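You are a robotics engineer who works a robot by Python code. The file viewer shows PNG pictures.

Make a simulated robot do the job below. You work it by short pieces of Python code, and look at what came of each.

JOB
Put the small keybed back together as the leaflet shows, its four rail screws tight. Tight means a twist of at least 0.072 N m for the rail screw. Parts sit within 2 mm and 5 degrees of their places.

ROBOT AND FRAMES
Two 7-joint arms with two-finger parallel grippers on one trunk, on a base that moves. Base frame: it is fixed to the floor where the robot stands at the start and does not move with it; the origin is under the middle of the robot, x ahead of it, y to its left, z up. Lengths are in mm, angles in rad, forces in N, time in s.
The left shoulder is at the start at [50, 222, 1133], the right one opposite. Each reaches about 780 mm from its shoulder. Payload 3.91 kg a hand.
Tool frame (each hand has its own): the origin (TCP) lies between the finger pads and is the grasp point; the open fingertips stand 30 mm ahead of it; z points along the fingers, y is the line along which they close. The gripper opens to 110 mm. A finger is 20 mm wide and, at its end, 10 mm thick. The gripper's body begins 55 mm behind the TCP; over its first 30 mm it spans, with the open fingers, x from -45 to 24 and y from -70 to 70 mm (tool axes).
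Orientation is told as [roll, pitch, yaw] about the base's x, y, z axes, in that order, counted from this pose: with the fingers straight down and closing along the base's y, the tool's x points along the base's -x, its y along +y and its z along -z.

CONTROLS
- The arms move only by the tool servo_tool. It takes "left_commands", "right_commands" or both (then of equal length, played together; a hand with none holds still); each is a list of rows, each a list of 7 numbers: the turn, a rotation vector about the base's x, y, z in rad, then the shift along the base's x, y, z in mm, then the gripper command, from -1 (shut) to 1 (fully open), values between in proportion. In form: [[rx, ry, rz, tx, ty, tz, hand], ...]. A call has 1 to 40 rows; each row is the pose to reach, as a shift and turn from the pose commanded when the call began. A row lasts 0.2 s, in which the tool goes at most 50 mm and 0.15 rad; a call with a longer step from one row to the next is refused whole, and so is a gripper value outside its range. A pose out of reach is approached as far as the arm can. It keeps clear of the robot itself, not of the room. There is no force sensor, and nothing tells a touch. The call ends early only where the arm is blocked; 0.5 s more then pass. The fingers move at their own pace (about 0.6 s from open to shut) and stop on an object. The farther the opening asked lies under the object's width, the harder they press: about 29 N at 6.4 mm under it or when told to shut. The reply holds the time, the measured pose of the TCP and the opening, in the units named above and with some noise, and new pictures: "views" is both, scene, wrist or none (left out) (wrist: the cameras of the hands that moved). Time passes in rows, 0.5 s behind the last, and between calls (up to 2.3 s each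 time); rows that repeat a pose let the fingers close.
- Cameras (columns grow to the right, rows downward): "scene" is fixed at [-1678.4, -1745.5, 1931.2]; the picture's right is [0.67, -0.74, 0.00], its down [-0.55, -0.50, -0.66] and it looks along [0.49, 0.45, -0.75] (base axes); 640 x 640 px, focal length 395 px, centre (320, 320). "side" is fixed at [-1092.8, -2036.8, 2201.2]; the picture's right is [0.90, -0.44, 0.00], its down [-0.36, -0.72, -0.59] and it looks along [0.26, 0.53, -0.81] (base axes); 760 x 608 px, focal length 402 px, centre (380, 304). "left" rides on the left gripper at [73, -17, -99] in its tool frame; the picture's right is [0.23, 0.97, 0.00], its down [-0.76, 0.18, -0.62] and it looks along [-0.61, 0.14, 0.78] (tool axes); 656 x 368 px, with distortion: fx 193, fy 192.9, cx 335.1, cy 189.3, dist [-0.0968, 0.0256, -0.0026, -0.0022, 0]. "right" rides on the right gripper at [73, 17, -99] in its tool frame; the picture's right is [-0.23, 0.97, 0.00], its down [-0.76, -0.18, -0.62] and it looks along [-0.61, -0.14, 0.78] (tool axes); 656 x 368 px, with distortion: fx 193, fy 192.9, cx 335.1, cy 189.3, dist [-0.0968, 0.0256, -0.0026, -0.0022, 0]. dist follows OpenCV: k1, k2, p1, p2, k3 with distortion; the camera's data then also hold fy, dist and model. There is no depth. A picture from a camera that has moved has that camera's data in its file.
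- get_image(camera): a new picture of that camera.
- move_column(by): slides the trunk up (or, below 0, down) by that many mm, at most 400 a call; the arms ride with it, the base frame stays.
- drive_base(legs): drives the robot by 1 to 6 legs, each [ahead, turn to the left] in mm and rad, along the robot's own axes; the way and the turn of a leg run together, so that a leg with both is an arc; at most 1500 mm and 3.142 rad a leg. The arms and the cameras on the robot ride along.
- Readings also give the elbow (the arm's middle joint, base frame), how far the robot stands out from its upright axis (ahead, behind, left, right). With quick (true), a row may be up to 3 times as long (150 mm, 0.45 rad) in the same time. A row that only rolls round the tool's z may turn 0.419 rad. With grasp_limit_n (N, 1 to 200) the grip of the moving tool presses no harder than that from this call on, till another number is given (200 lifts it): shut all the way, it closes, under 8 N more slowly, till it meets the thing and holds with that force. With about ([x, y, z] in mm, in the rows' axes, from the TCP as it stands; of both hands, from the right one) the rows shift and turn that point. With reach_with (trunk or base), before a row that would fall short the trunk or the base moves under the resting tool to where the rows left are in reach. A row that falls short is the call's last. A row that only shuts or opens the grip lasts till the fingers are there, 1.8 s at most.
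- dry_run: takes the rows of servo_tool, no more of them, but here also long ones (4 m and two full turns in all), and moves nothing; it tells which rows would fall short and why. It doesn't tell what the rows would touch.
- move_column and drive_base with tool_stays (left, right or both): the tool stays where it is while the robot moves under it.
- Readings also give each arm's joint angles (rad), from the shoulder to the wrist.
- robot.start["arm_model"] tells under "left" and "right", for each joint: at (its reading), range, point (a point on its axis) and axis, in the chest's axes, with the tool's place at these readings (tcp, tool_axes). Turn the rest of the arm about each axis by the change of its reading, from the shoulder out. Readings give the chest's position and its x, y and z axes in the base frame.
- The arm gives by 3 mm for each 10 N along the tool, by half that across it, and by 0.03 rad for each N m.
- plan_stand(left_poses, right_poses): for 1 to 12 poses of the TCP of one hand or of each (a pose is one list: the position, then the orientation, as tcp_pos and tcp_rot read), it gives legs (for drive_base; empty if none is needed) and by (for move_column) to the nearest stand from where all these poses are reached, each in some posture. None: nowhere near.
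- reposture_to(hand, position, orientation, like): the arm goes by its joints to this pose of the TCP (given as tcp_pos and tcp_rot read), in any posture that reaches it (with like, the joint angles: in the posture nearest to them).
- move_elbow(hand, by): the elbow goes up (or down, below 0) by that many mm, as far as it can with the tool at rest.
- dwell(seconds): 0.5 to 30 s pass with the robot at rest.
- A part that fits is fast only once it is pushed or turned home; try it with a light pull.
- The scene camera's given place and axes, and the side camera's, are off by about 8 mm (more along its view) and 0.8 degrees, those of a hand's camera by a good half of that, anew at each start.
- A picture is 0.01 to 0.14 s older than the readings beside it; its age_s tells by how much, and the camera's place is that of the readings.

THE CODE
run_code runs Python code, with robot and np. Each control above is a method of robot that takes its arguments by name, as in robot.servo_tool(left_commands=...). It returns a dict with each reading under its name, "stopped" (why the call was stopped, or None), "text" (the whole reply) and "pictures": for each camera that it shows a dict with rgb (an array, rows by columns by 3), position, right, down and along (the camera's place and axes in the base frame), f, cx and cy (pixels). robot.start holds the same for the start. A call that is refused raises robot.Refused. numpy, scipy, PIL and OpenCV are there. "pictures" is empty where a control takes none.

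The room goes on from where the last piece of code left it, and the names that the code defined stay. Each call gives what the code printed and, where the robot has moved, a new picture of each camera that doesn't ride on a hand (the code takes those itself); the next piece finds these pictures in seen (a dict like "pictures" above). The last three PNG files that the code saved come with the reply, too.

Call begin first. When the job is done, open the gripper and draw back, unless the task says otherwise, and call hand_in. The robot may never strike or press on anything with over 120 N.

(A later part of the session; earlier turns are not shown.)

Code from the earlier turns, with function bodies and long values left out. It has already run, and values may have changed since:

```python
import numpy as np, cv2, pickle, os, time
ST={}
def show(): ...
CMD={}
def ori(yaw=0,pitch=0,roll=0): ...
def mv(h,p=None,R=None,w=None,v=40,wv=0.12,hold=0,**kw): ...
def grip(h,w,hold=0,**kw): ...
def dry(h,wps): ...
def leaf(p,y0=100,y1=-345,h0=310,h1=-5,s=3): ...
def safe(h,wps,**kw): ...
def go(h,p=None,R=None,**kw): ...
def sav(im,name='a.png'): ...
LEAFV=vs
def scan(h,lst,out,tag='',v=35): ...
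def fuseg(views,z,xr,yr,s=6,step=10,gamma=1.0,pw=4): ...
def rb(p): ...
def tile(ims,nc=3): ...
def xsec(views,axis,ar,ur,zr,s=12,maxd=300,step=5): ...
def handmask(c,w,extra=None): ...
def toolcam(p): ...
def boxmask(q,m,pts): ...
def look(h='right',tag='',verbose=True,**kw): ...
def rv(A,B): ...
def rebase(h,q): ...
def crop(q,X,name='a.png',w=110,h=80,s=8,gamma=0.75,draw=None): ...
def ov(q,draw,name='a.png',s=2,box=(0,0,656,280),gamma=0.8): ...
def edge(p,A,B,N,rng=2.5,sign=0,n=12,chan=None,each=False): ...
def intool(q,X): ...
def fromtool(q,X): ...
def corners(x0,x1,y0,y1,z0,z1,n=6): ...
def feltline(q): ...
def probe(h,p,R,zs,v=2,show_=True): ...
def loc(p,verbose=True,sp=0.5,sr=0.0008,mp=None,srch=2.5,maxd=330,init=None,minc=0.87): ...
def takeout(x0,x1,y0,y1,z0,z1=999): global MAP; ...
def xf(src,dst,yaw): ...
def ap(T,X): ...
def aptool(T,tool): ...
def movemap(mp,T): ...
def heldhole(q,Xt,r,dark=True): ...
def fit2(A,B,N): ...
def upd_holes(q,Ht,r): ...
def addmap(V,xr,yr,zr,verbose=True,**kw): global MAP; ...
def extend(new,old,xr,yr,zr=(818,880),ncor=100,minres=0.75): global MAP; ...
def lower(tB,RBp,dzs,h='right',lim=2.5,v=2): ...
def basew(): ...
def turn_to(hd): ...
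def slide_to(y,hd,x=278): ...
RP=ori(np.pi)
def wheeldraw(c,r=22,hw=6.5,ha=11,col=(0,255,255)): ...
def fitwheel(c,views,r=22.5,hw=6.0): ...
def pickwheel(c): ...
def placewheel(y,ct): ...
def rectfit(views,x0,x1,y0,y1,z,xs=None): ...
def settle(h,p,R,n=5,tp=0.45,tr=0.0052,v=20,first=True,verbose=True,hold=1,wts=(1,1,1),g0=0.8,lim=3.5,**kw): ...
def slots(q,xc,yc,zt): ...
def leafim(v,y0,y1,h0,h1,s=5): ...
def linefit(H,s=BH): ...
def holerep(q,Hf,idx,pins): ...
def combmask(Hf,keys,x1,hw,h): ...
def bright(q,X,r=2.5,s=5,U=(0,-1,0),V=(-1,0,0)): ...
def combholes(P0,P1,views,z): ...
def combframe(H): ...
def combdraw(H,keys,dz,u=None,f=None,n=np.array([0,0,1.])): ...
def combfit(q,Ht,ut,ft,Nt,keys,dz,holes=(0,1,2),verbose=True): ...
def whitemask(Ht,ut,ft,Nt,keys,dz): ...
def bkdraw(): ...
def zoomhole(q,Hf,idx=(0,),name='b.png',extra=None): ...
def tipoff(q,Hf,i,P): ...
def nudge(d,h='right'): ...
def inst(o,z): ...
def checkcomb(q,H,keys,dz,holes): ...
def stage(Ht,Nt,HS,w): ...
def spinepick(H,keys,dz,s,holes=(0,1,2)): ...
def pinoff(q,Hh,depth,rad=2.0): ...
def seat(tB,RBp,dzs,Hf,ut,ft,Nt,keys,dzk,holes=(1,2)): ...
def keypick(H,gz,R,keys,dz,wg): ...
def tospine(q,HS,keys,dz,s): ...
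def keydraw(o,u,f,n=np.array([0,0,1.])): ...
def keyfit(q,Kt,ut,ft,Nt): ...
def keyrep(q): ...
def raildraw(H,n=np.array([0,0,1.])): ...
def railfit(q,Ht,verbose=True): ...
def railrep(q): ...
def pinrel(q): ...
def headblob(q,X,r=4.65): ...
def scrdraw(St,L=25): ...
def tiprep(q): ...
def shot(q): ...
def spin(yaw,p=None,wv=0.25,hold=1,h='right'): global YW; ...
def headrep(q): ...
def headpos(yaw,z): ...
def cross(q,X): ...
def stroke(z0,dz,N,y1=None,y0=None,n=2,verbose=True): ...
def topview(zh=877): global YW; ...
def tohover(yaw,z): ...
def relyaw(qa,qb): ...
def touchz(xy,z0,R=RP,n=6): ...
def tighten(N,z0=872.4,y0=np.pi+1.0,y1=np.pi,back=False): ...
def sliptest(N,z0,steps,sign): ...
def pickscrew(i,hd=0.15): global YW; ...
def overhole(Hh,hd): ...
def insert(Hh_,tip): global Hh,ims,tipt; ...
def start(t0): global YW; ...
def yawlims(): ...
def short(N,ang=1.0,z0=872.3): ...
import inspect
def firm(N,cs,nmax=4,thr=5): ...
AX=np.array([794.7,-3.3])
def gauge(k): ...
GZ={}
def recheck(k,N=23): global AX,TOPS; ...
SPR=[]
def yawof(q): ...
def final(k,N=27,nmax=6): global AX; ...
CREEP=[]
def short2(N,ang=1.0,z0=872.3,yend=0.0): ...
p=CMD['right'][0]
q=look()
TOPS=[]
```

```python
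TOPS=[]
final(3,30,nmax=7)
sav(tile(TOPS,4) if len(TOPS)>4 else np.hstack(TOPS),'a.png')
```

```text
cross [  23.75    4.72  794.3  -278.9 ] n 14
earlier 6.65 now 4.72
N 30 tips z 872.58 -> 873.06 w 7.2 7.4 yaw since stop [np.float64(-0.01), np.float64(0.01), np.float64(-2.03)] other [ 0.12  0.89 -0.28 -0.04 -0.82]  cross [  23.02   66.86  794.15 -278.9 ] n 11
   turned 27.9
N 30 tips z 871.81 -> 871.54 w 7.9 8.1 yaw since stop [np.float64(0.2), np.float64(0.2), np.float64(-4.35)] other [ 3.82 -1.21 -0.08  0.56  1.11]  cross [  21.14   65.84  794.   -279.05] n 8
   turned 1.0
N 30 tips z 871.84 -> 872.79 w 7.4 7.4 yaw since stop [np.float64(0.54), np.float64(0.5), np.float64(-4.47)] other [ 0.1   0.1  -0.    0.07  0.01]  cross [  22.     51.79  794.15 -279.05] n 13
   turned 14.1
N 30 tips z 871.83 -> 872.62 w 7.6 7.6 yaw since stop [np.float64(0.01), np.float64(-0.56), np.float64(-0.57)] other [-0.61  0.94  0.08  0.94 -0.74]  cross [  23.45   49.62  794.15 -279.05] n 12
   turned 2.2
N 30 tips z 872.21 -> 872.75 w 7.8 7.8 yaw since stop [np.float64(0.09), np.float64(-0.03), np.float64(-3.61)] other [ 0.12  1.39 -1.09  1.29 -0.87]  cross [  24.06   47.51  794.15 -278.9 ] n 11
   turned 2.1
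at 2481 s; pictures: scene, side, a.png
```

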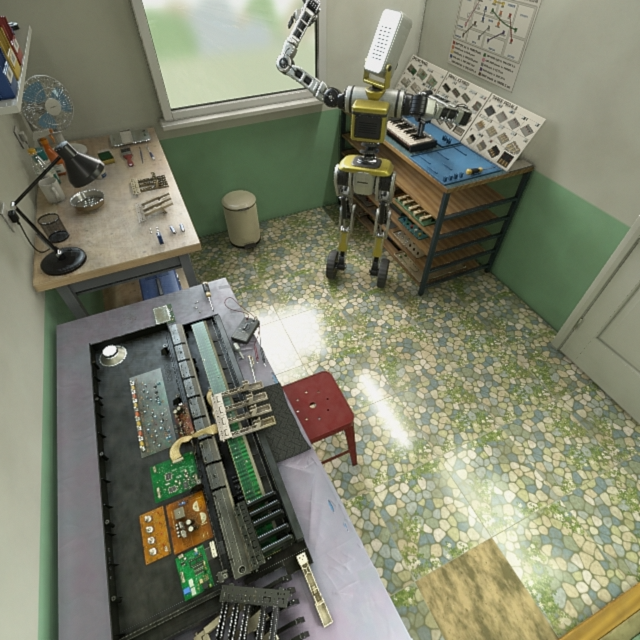

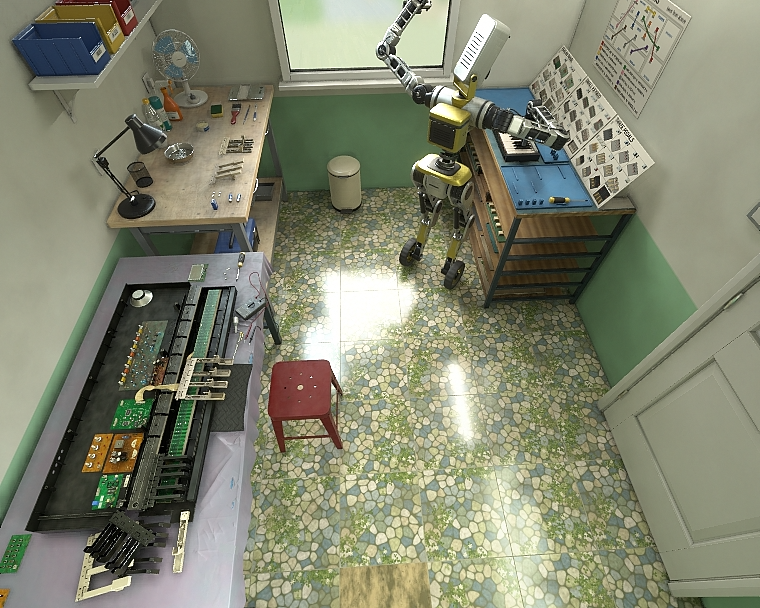

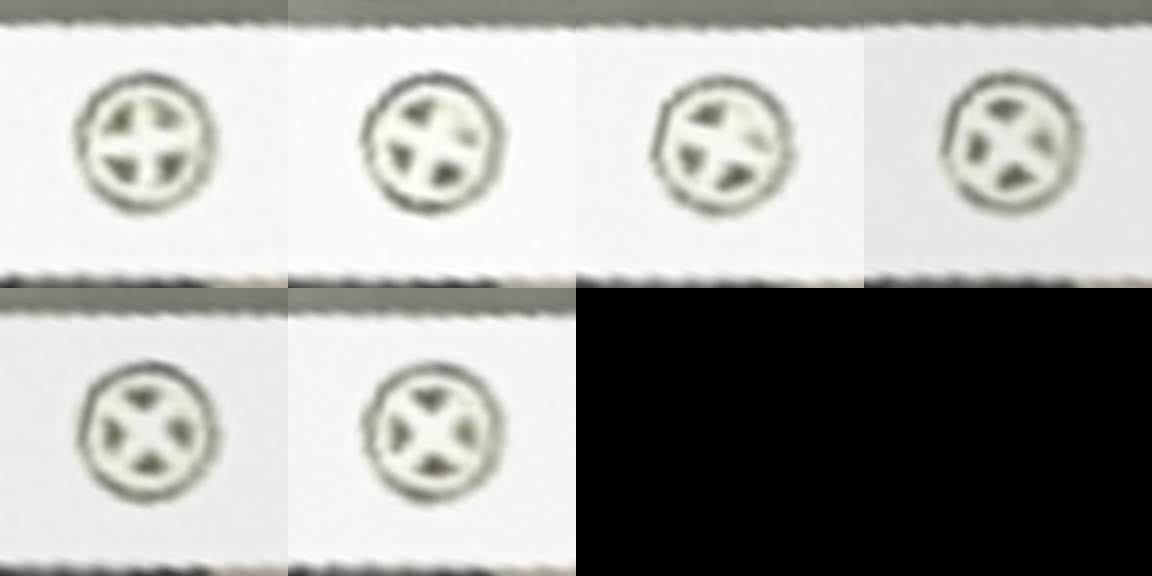

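```python
GZ[3]=gauge(3); GZ[2]=gauge(2)
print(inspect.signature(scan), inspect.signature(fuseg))
FIN=[]
mv('right',[740,-215,950],RP,v=20,w=60,hold=1)
poses=[([x,y,z],RP) for x,y,z in [(740,-290,960),(660,-290,960),(660,-200,960),(740,-200,960),(740,-110,960),(660,-110,960),(660,-20,960),(730,-20,960),(660,50,960)]]
for p,R in poses:
    r=dry('right',[(p,R)]) if False else None
scan('right',poses[:8],FIN,'fin')
print(len(FIN)); show()
```

```text
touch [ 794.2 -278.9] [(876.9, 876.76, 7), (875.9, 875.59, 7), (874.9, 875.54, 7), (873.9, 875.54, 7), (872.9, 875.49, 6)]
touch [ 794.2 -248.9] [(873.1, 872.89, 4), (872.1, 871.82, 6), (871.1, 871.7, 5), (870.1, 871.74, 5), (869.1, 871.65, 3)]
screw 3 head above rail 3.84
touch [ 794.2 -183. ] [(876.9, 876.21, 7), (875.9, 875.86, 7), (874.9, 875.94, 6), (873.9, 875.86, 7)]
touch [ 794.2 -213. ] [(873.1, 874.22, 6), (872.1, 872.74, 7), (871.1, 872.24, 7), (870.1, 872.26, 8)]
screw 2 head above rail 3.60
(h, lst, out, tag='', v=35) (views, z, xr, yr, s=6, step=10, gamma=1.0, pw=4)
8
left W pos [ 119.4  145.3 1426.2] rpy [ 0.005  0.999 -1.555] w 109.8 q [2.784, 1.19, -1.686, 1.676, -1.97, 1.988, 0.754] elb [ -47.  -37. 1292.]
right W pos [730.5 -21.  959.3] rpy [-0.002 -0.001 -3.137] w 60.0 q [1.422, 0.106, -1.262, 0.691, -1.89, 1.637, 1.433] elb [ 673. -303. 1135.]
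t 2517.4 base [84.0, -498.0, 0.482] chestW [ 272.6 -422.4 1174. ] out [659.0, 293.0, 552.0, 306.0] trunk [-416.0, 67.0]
at 2517 s; pictures: scene, side
```

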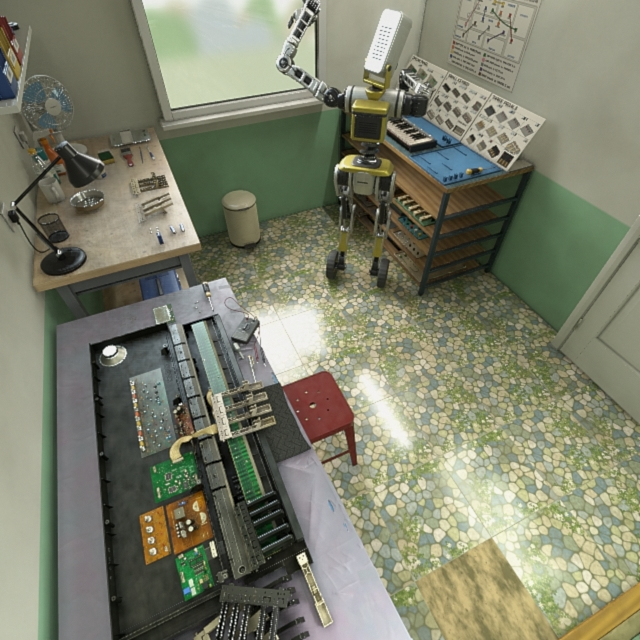

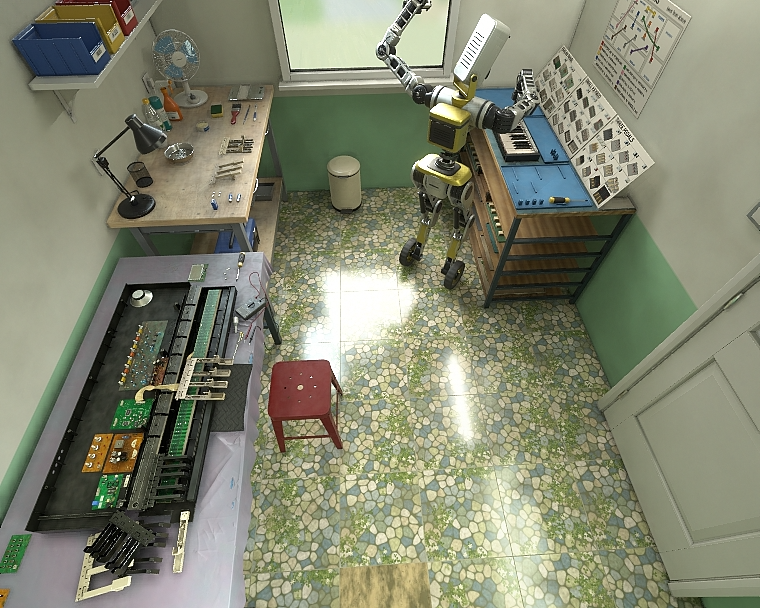

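```python
for q in FIN:
    if 'nloc' not in q:
        try: loc(q)
        except Exception as e: print(e)
im=fuseg(FIN,864.3,(600,830),(-360,120),s=3,step=20,gamma=0.8)
sav(im,'a.png')
mv('right',[680,-125,1030],RP,v=25,w=110,hold=2); q=look()
sav(cv2.resize(q['rgb'],None,fx=2,fy=2,interpolation=cv2.INTER_CUBIC),'b.png')
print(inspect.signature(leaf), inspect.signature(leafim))
```

```text
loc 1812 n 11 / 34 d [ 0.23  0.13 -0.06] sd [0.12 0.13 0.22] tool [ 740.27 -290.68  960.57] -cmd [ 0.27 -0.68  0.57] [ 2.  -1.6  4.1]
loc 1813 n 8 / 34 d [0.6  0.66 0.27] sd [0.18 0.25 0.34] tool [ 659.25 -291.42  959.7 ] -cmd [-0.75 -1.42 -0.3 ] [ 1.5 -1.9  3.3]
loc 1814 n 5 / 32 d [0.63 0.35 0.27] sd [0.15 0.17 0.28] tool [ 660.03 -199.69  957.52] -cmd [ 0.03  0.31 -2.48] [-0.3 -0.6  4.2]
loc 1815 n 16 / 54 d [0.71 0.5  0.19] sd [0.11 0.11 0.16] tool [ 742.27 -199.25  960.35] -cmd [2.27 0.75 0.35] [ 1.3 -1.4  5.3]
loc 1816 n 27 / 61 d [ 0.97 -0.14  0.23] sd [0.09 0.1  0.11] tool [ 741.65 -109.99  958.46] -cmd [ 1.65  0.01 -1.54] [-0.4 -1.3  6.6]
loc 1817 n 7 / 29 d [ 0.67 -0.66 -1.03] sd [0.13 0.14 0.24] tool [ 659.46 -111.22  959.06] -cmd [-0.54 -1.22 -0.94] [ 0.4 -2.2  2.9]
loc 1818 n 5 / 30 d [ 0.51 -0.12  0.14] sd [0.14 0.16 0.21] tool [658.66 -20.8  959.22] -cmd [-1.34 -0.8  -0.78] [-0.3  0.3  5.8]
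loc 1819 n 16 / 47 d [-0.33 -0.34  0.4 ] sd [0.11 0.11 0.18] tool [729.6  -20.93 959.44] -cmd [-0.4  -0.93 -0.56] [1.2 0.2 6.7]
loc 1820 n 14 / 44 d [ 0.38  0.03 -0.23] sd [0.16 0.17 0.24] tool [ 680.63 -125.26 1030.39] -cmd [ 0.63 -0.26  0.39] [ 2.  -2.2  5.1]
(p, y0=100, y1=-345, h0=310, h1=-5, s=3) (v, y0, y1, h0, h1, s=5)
at 2519 s; pictures: scene, side, a.png, b.png
```

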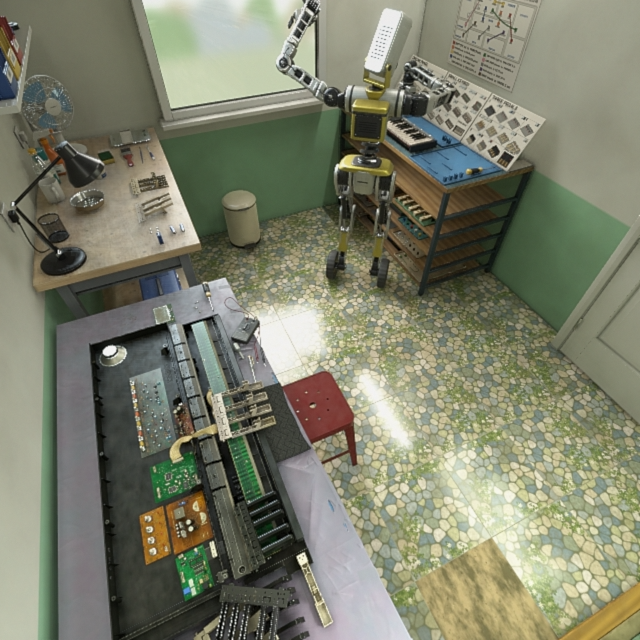

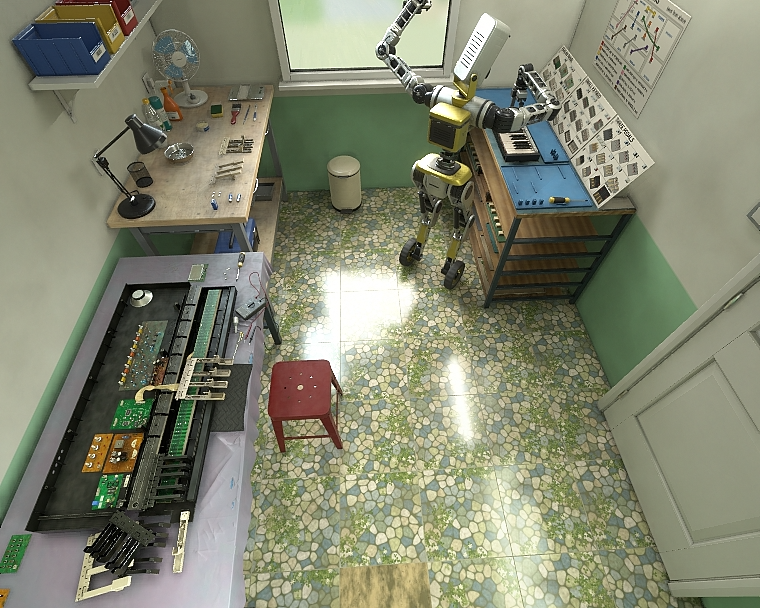

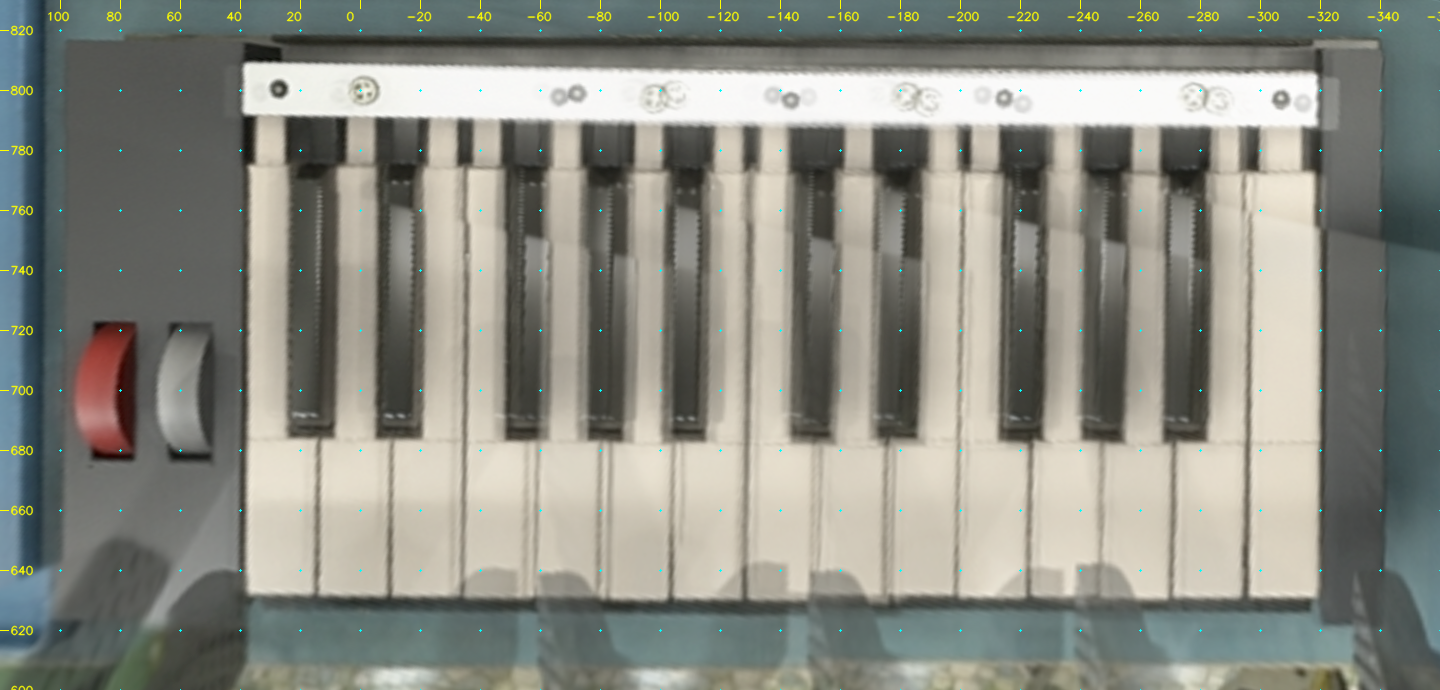

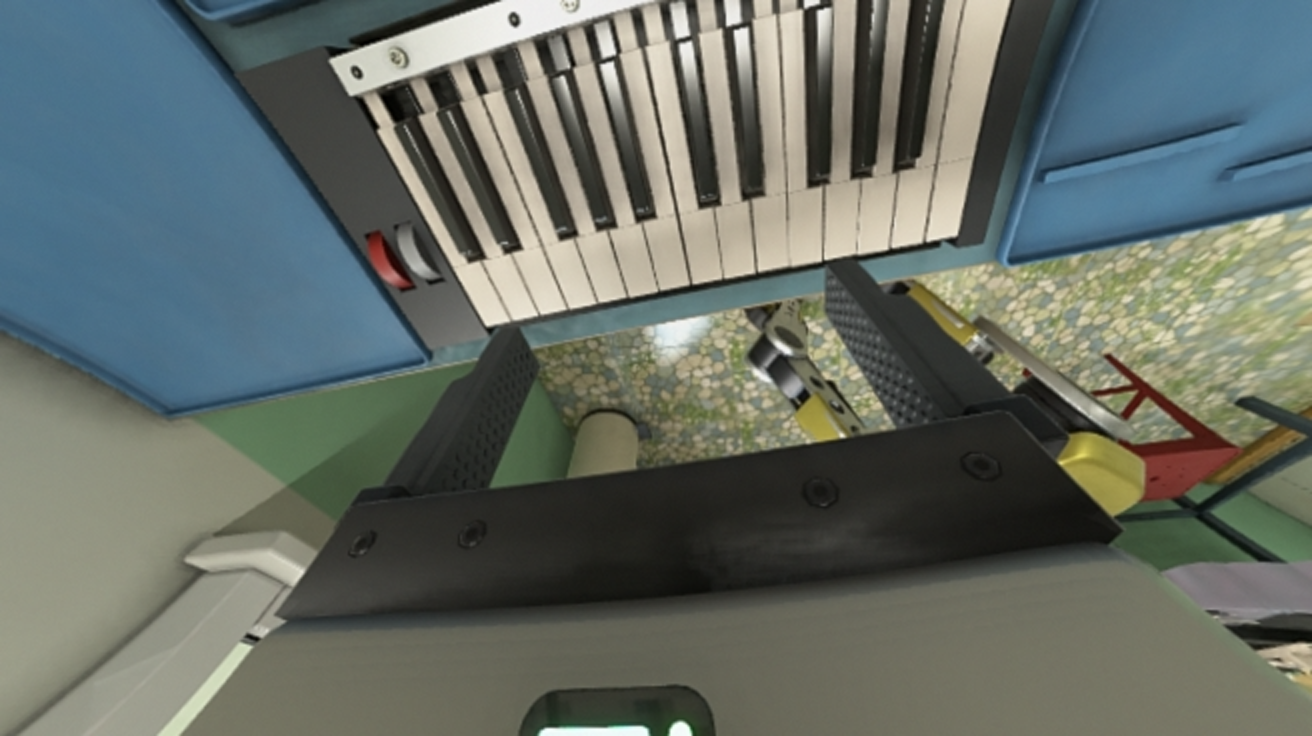

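```python
YW=np.pi
spin(2*np.pi,None,wv=0.3,hold=1)
LF=[]
for y in (-60,-220):
    safe('right',[([760,y,1010],ori(0))],v=25,hold=2); q=look(); LF.append(q)
sav(np.vstack([cv2.resize(q['rgb'],None,fx=2,fy=2,interpolation=cv2.INTER_CUBIC) for q in LF]),'a.png')
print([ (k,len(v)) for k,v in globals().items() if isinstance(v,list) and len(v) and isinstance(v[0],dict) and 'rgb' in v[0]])
```

```text
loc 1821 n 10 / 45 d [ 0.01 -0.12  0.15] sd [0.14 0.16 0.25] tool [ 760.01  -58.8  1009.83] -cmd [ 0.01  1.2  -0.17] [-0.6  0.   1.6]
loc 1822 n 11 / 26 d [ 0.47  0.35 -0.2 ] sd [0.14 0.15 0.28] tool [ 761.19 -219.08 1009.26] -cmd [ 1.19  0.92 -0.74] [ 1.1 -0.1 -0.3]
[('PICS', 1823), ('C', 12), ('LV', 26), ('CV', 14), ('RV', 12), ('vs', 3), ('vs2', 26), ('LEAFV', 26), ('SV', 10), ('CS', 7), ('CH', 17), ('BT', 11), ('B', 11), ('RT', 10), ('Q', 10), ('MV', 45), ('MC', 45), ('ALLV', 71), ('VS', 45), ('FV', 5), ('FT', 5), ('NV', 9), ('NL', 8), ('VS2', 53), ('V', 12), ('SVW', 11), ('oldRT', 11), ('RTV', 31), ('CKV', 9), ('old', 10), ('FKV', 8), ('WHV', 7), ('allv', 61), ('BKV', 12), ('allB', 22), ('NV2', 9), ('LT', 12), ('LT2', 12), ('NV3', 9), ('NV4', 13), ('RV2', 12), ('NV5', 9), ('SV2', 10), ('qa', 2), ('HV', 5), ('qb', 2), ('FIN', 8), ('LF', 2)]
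at 2526 s; pictures: scene, side, a.png
```

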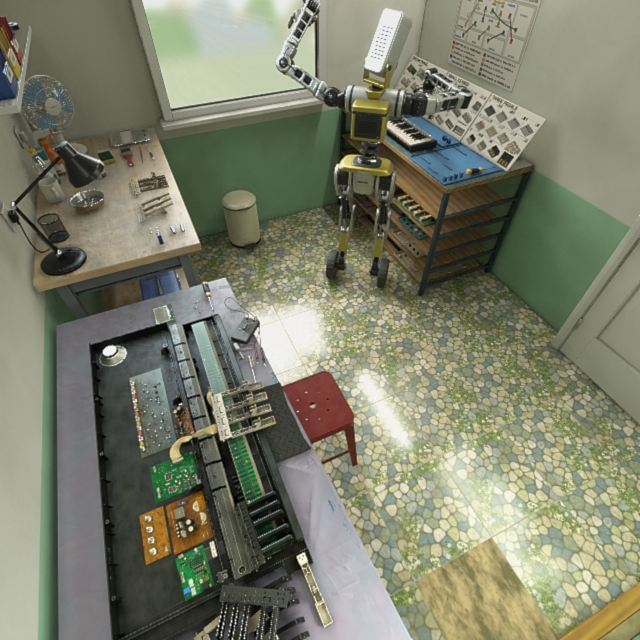

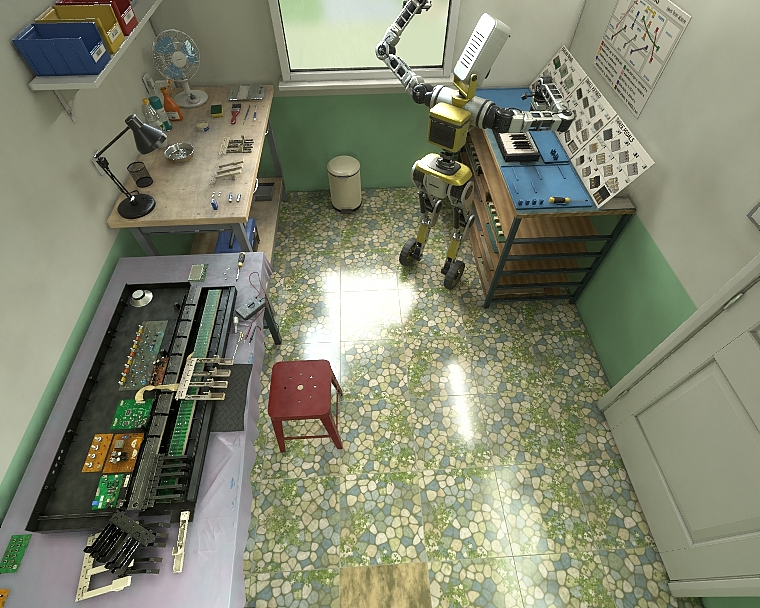

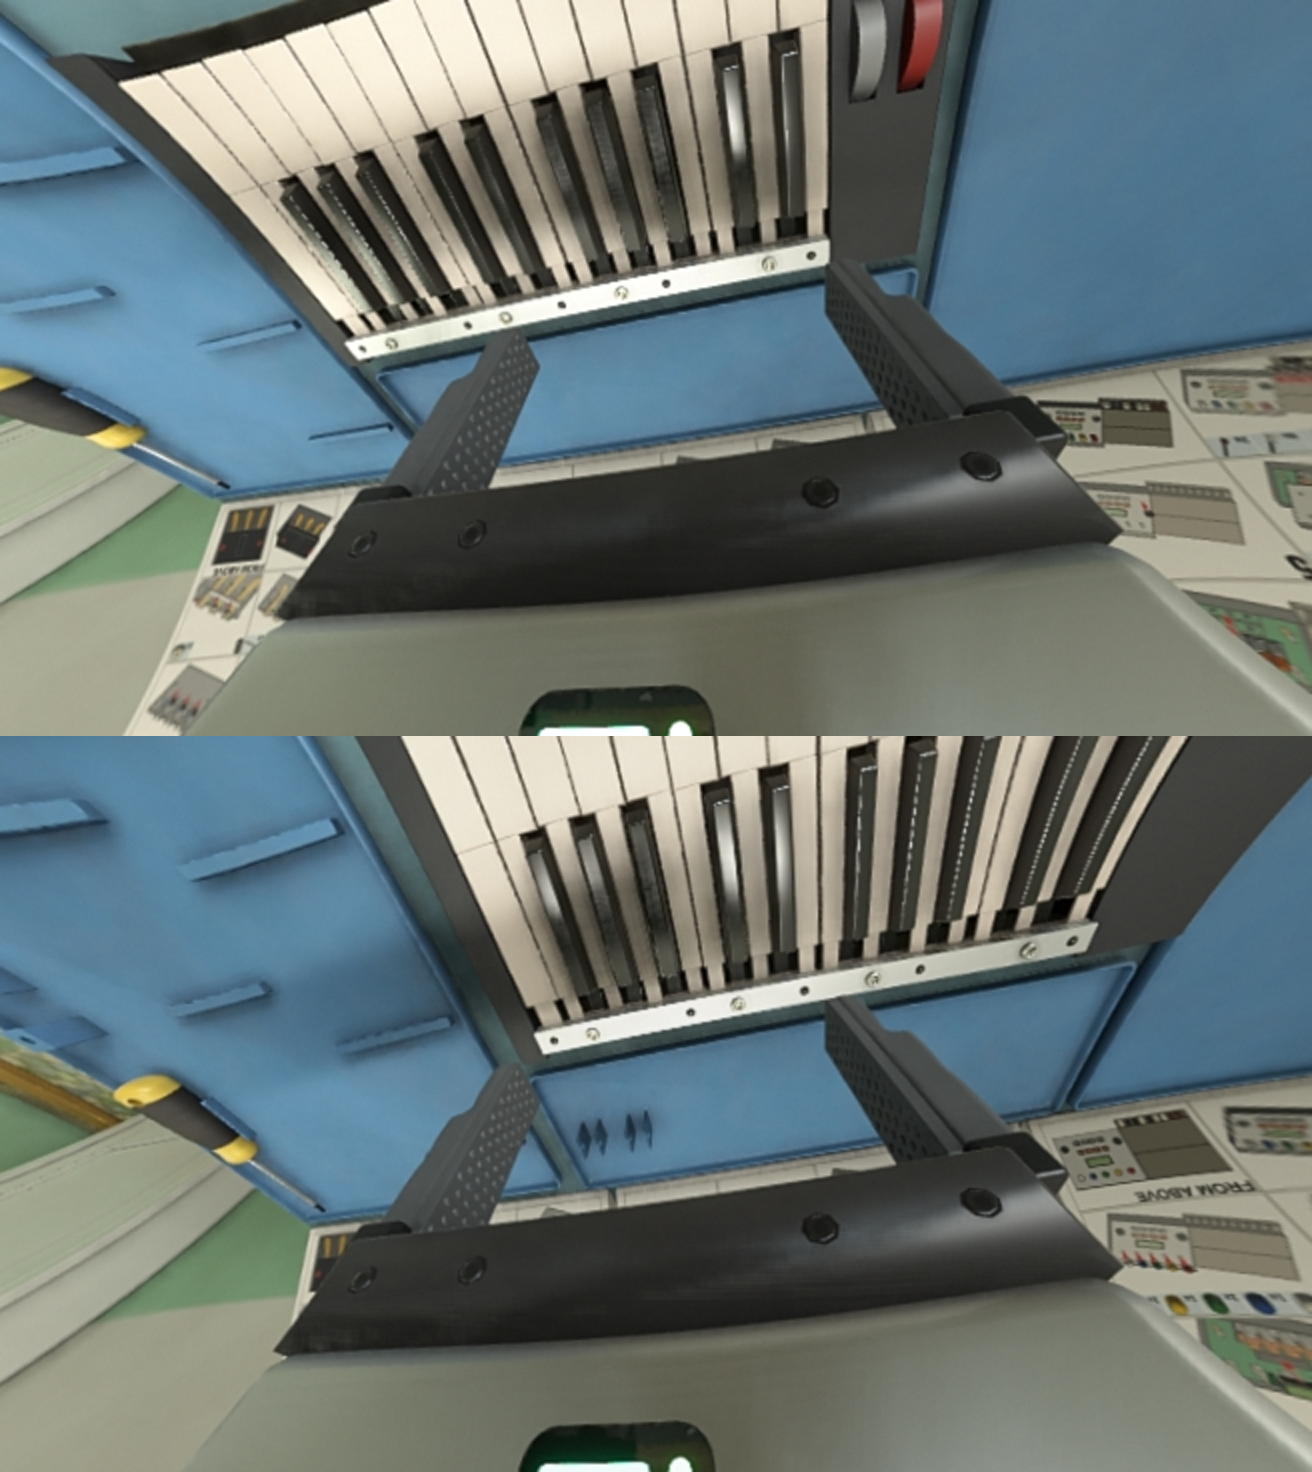

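```python
try:
    r=leafim(LEAFV,100,-345,310,-5,s=3); print(type(r), getattr(r,'shape',None)); sav(r,'a.png')
except Exception as e:
    print('ERR',e)
    sc=[]
    for i,p in enumerate(LEAFV):
        im=leaf(p); sc.append((cv2.Laplacian(cv2.cvtColor(np.asarray(im,np.uint8),cv2.COLOR_RGB2GRAY),cv2.CV_32F).var(),i))
    sc.sort(reverse=True); print(sc[:6])
    sav(leaf(LEAFV[sc[0][1]]),'a.png'); sav(leaf(LEAFV[sc[1][1]]),'b.png')
```

```text
ERR list indices must be integers or slices, not str
[(np.float32(62.15902), 6), (np.float32(59.69834), 0), (np.float32(54.582237), 5), (np.float32(53.64521), 10), (np.float32(53.003), 9), (np.float32(52.130928), 7)]
at 2526 s; pictures: a.png, b.png
```

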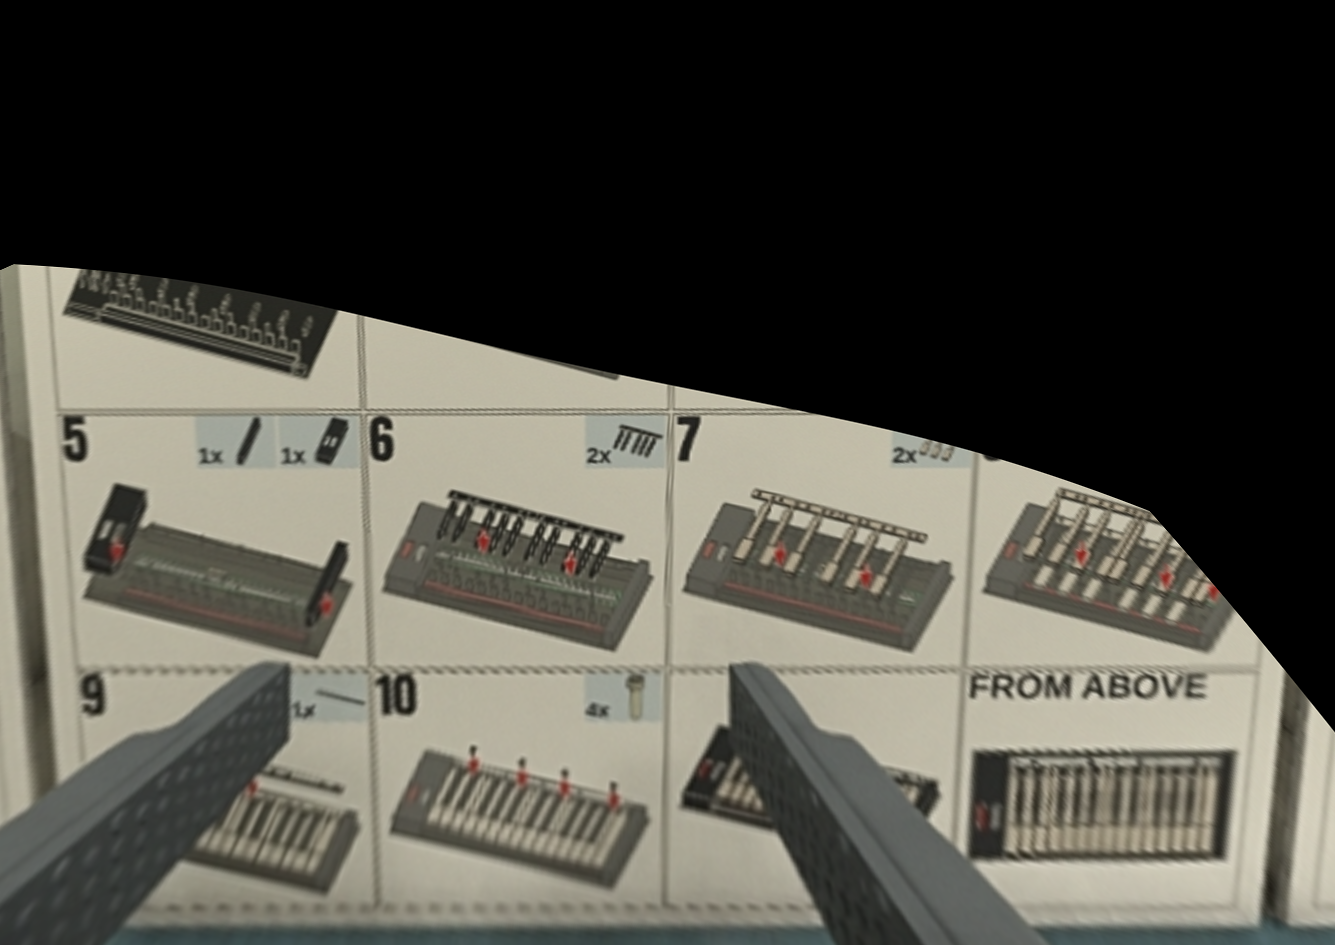

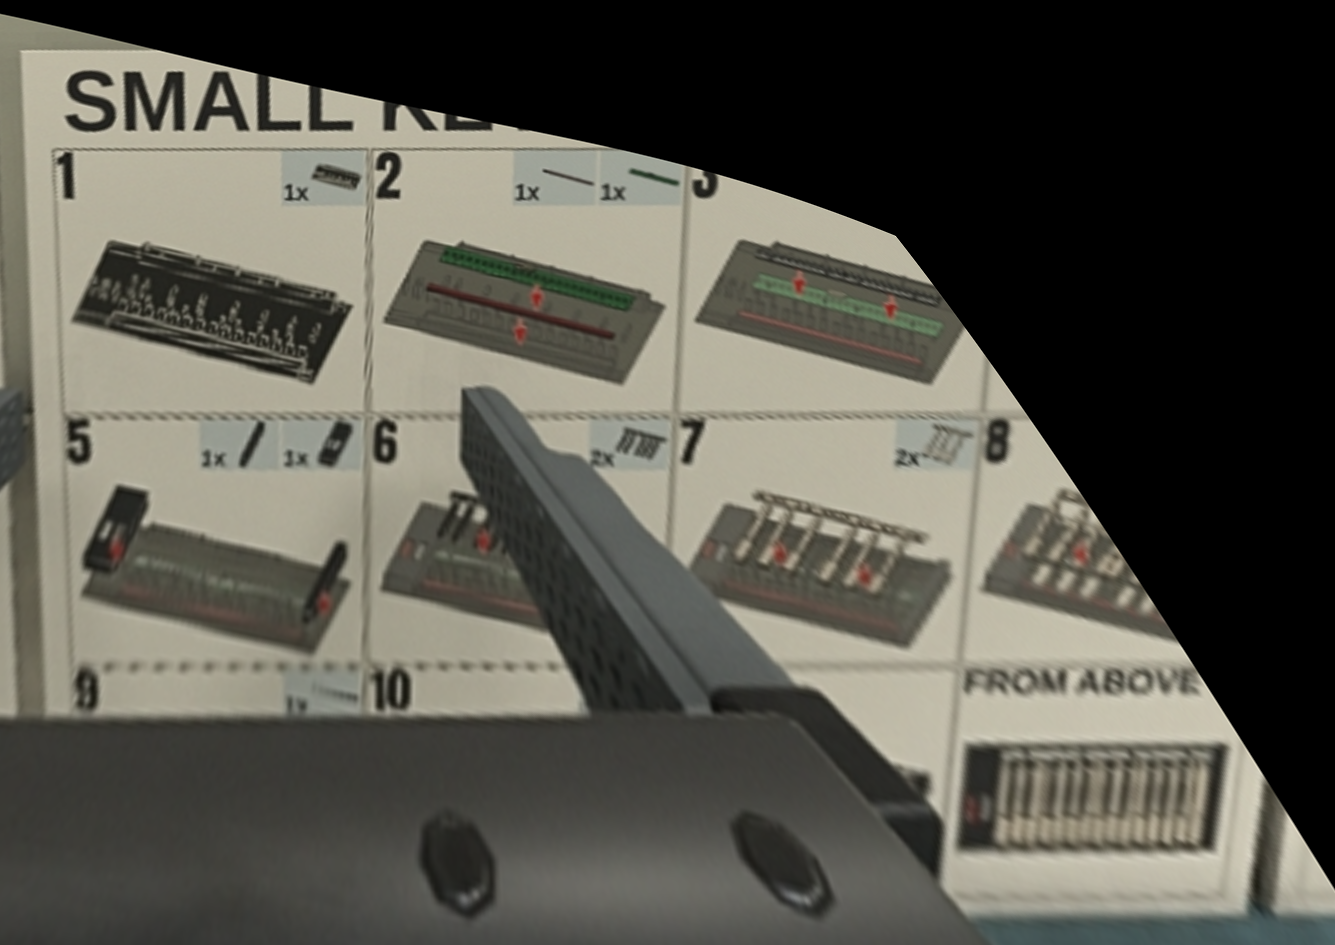

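```python
safe('right',[([700,-200,1060],ori(0)),([590,-160,1080],ori(0))],v=25,w=110,hold=3); q=look(); show()
sav(cv2.resize(q['rgb'],None,fx=2,fy=2,interpolation=cv2.INTER_CUBIC),'a.png')
```

```text
loc 1823 only 0 tool [ 589.75 -161.2  1079.78] -cmd [-0.25 -1.2  -0.22]
left W pos [ 119.4  145.5 1426.1] rpy [ 0.003  0.998 -1.552] w 109.8 q [2.784, 1.189, -1.688, 1.674, -1.969, 1.988, 0.752] elb [ -45.  -38. 1294.]
right W pos [ 589.4 -162.  1079.2] rpy [ 0.     0.    -0.001] w 109.6 q [1.709, 0.511, -1.417, 1.815, -1.398, 1.756, -0.925] elb [ 745. -399. 1213.]
t 2528.5 base [84.0, -498.0, 0.48] chestW [ 271.7 -423.5 1174. ] out [464.0, 293.0, 552.0, 410.0] trunk [-416.0, 67.0]
at 2529 s; pictures: scene, side, a.png
```

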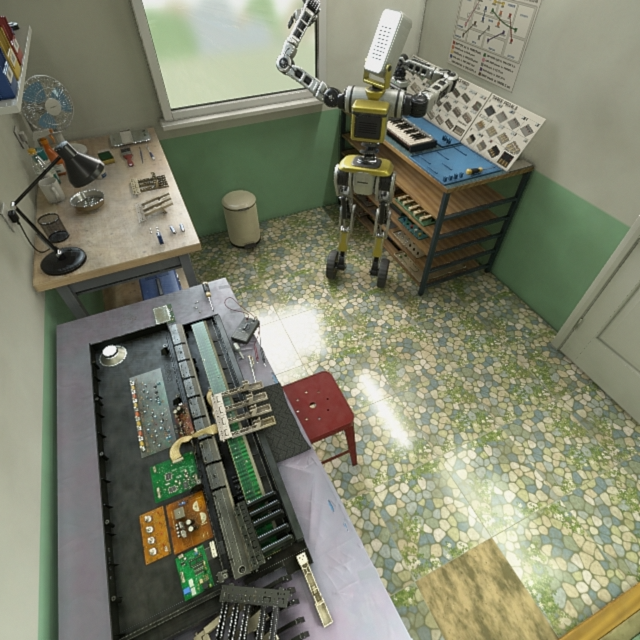

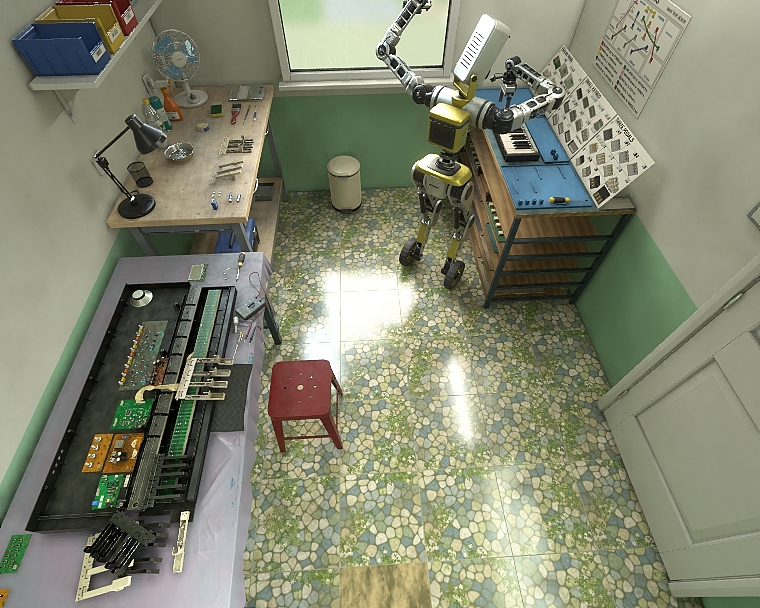

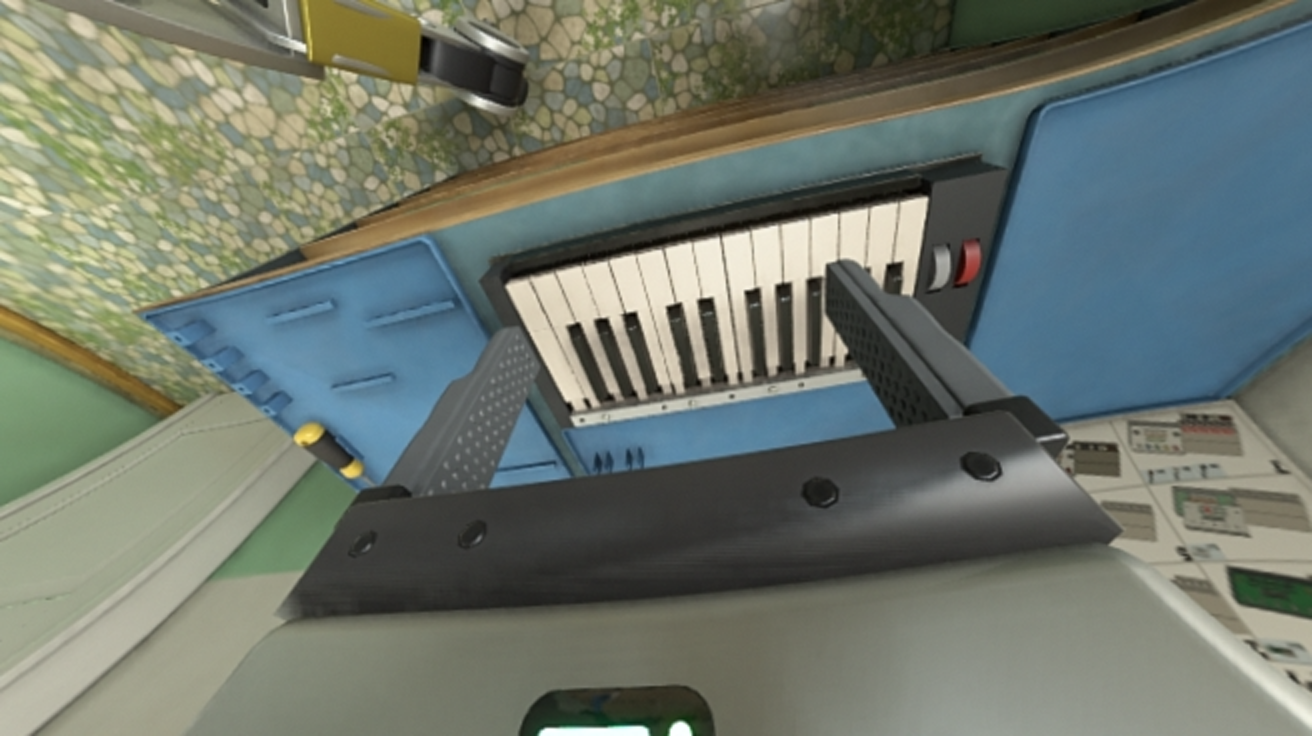

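Request:
hand_in()

```text
Handed in.
```

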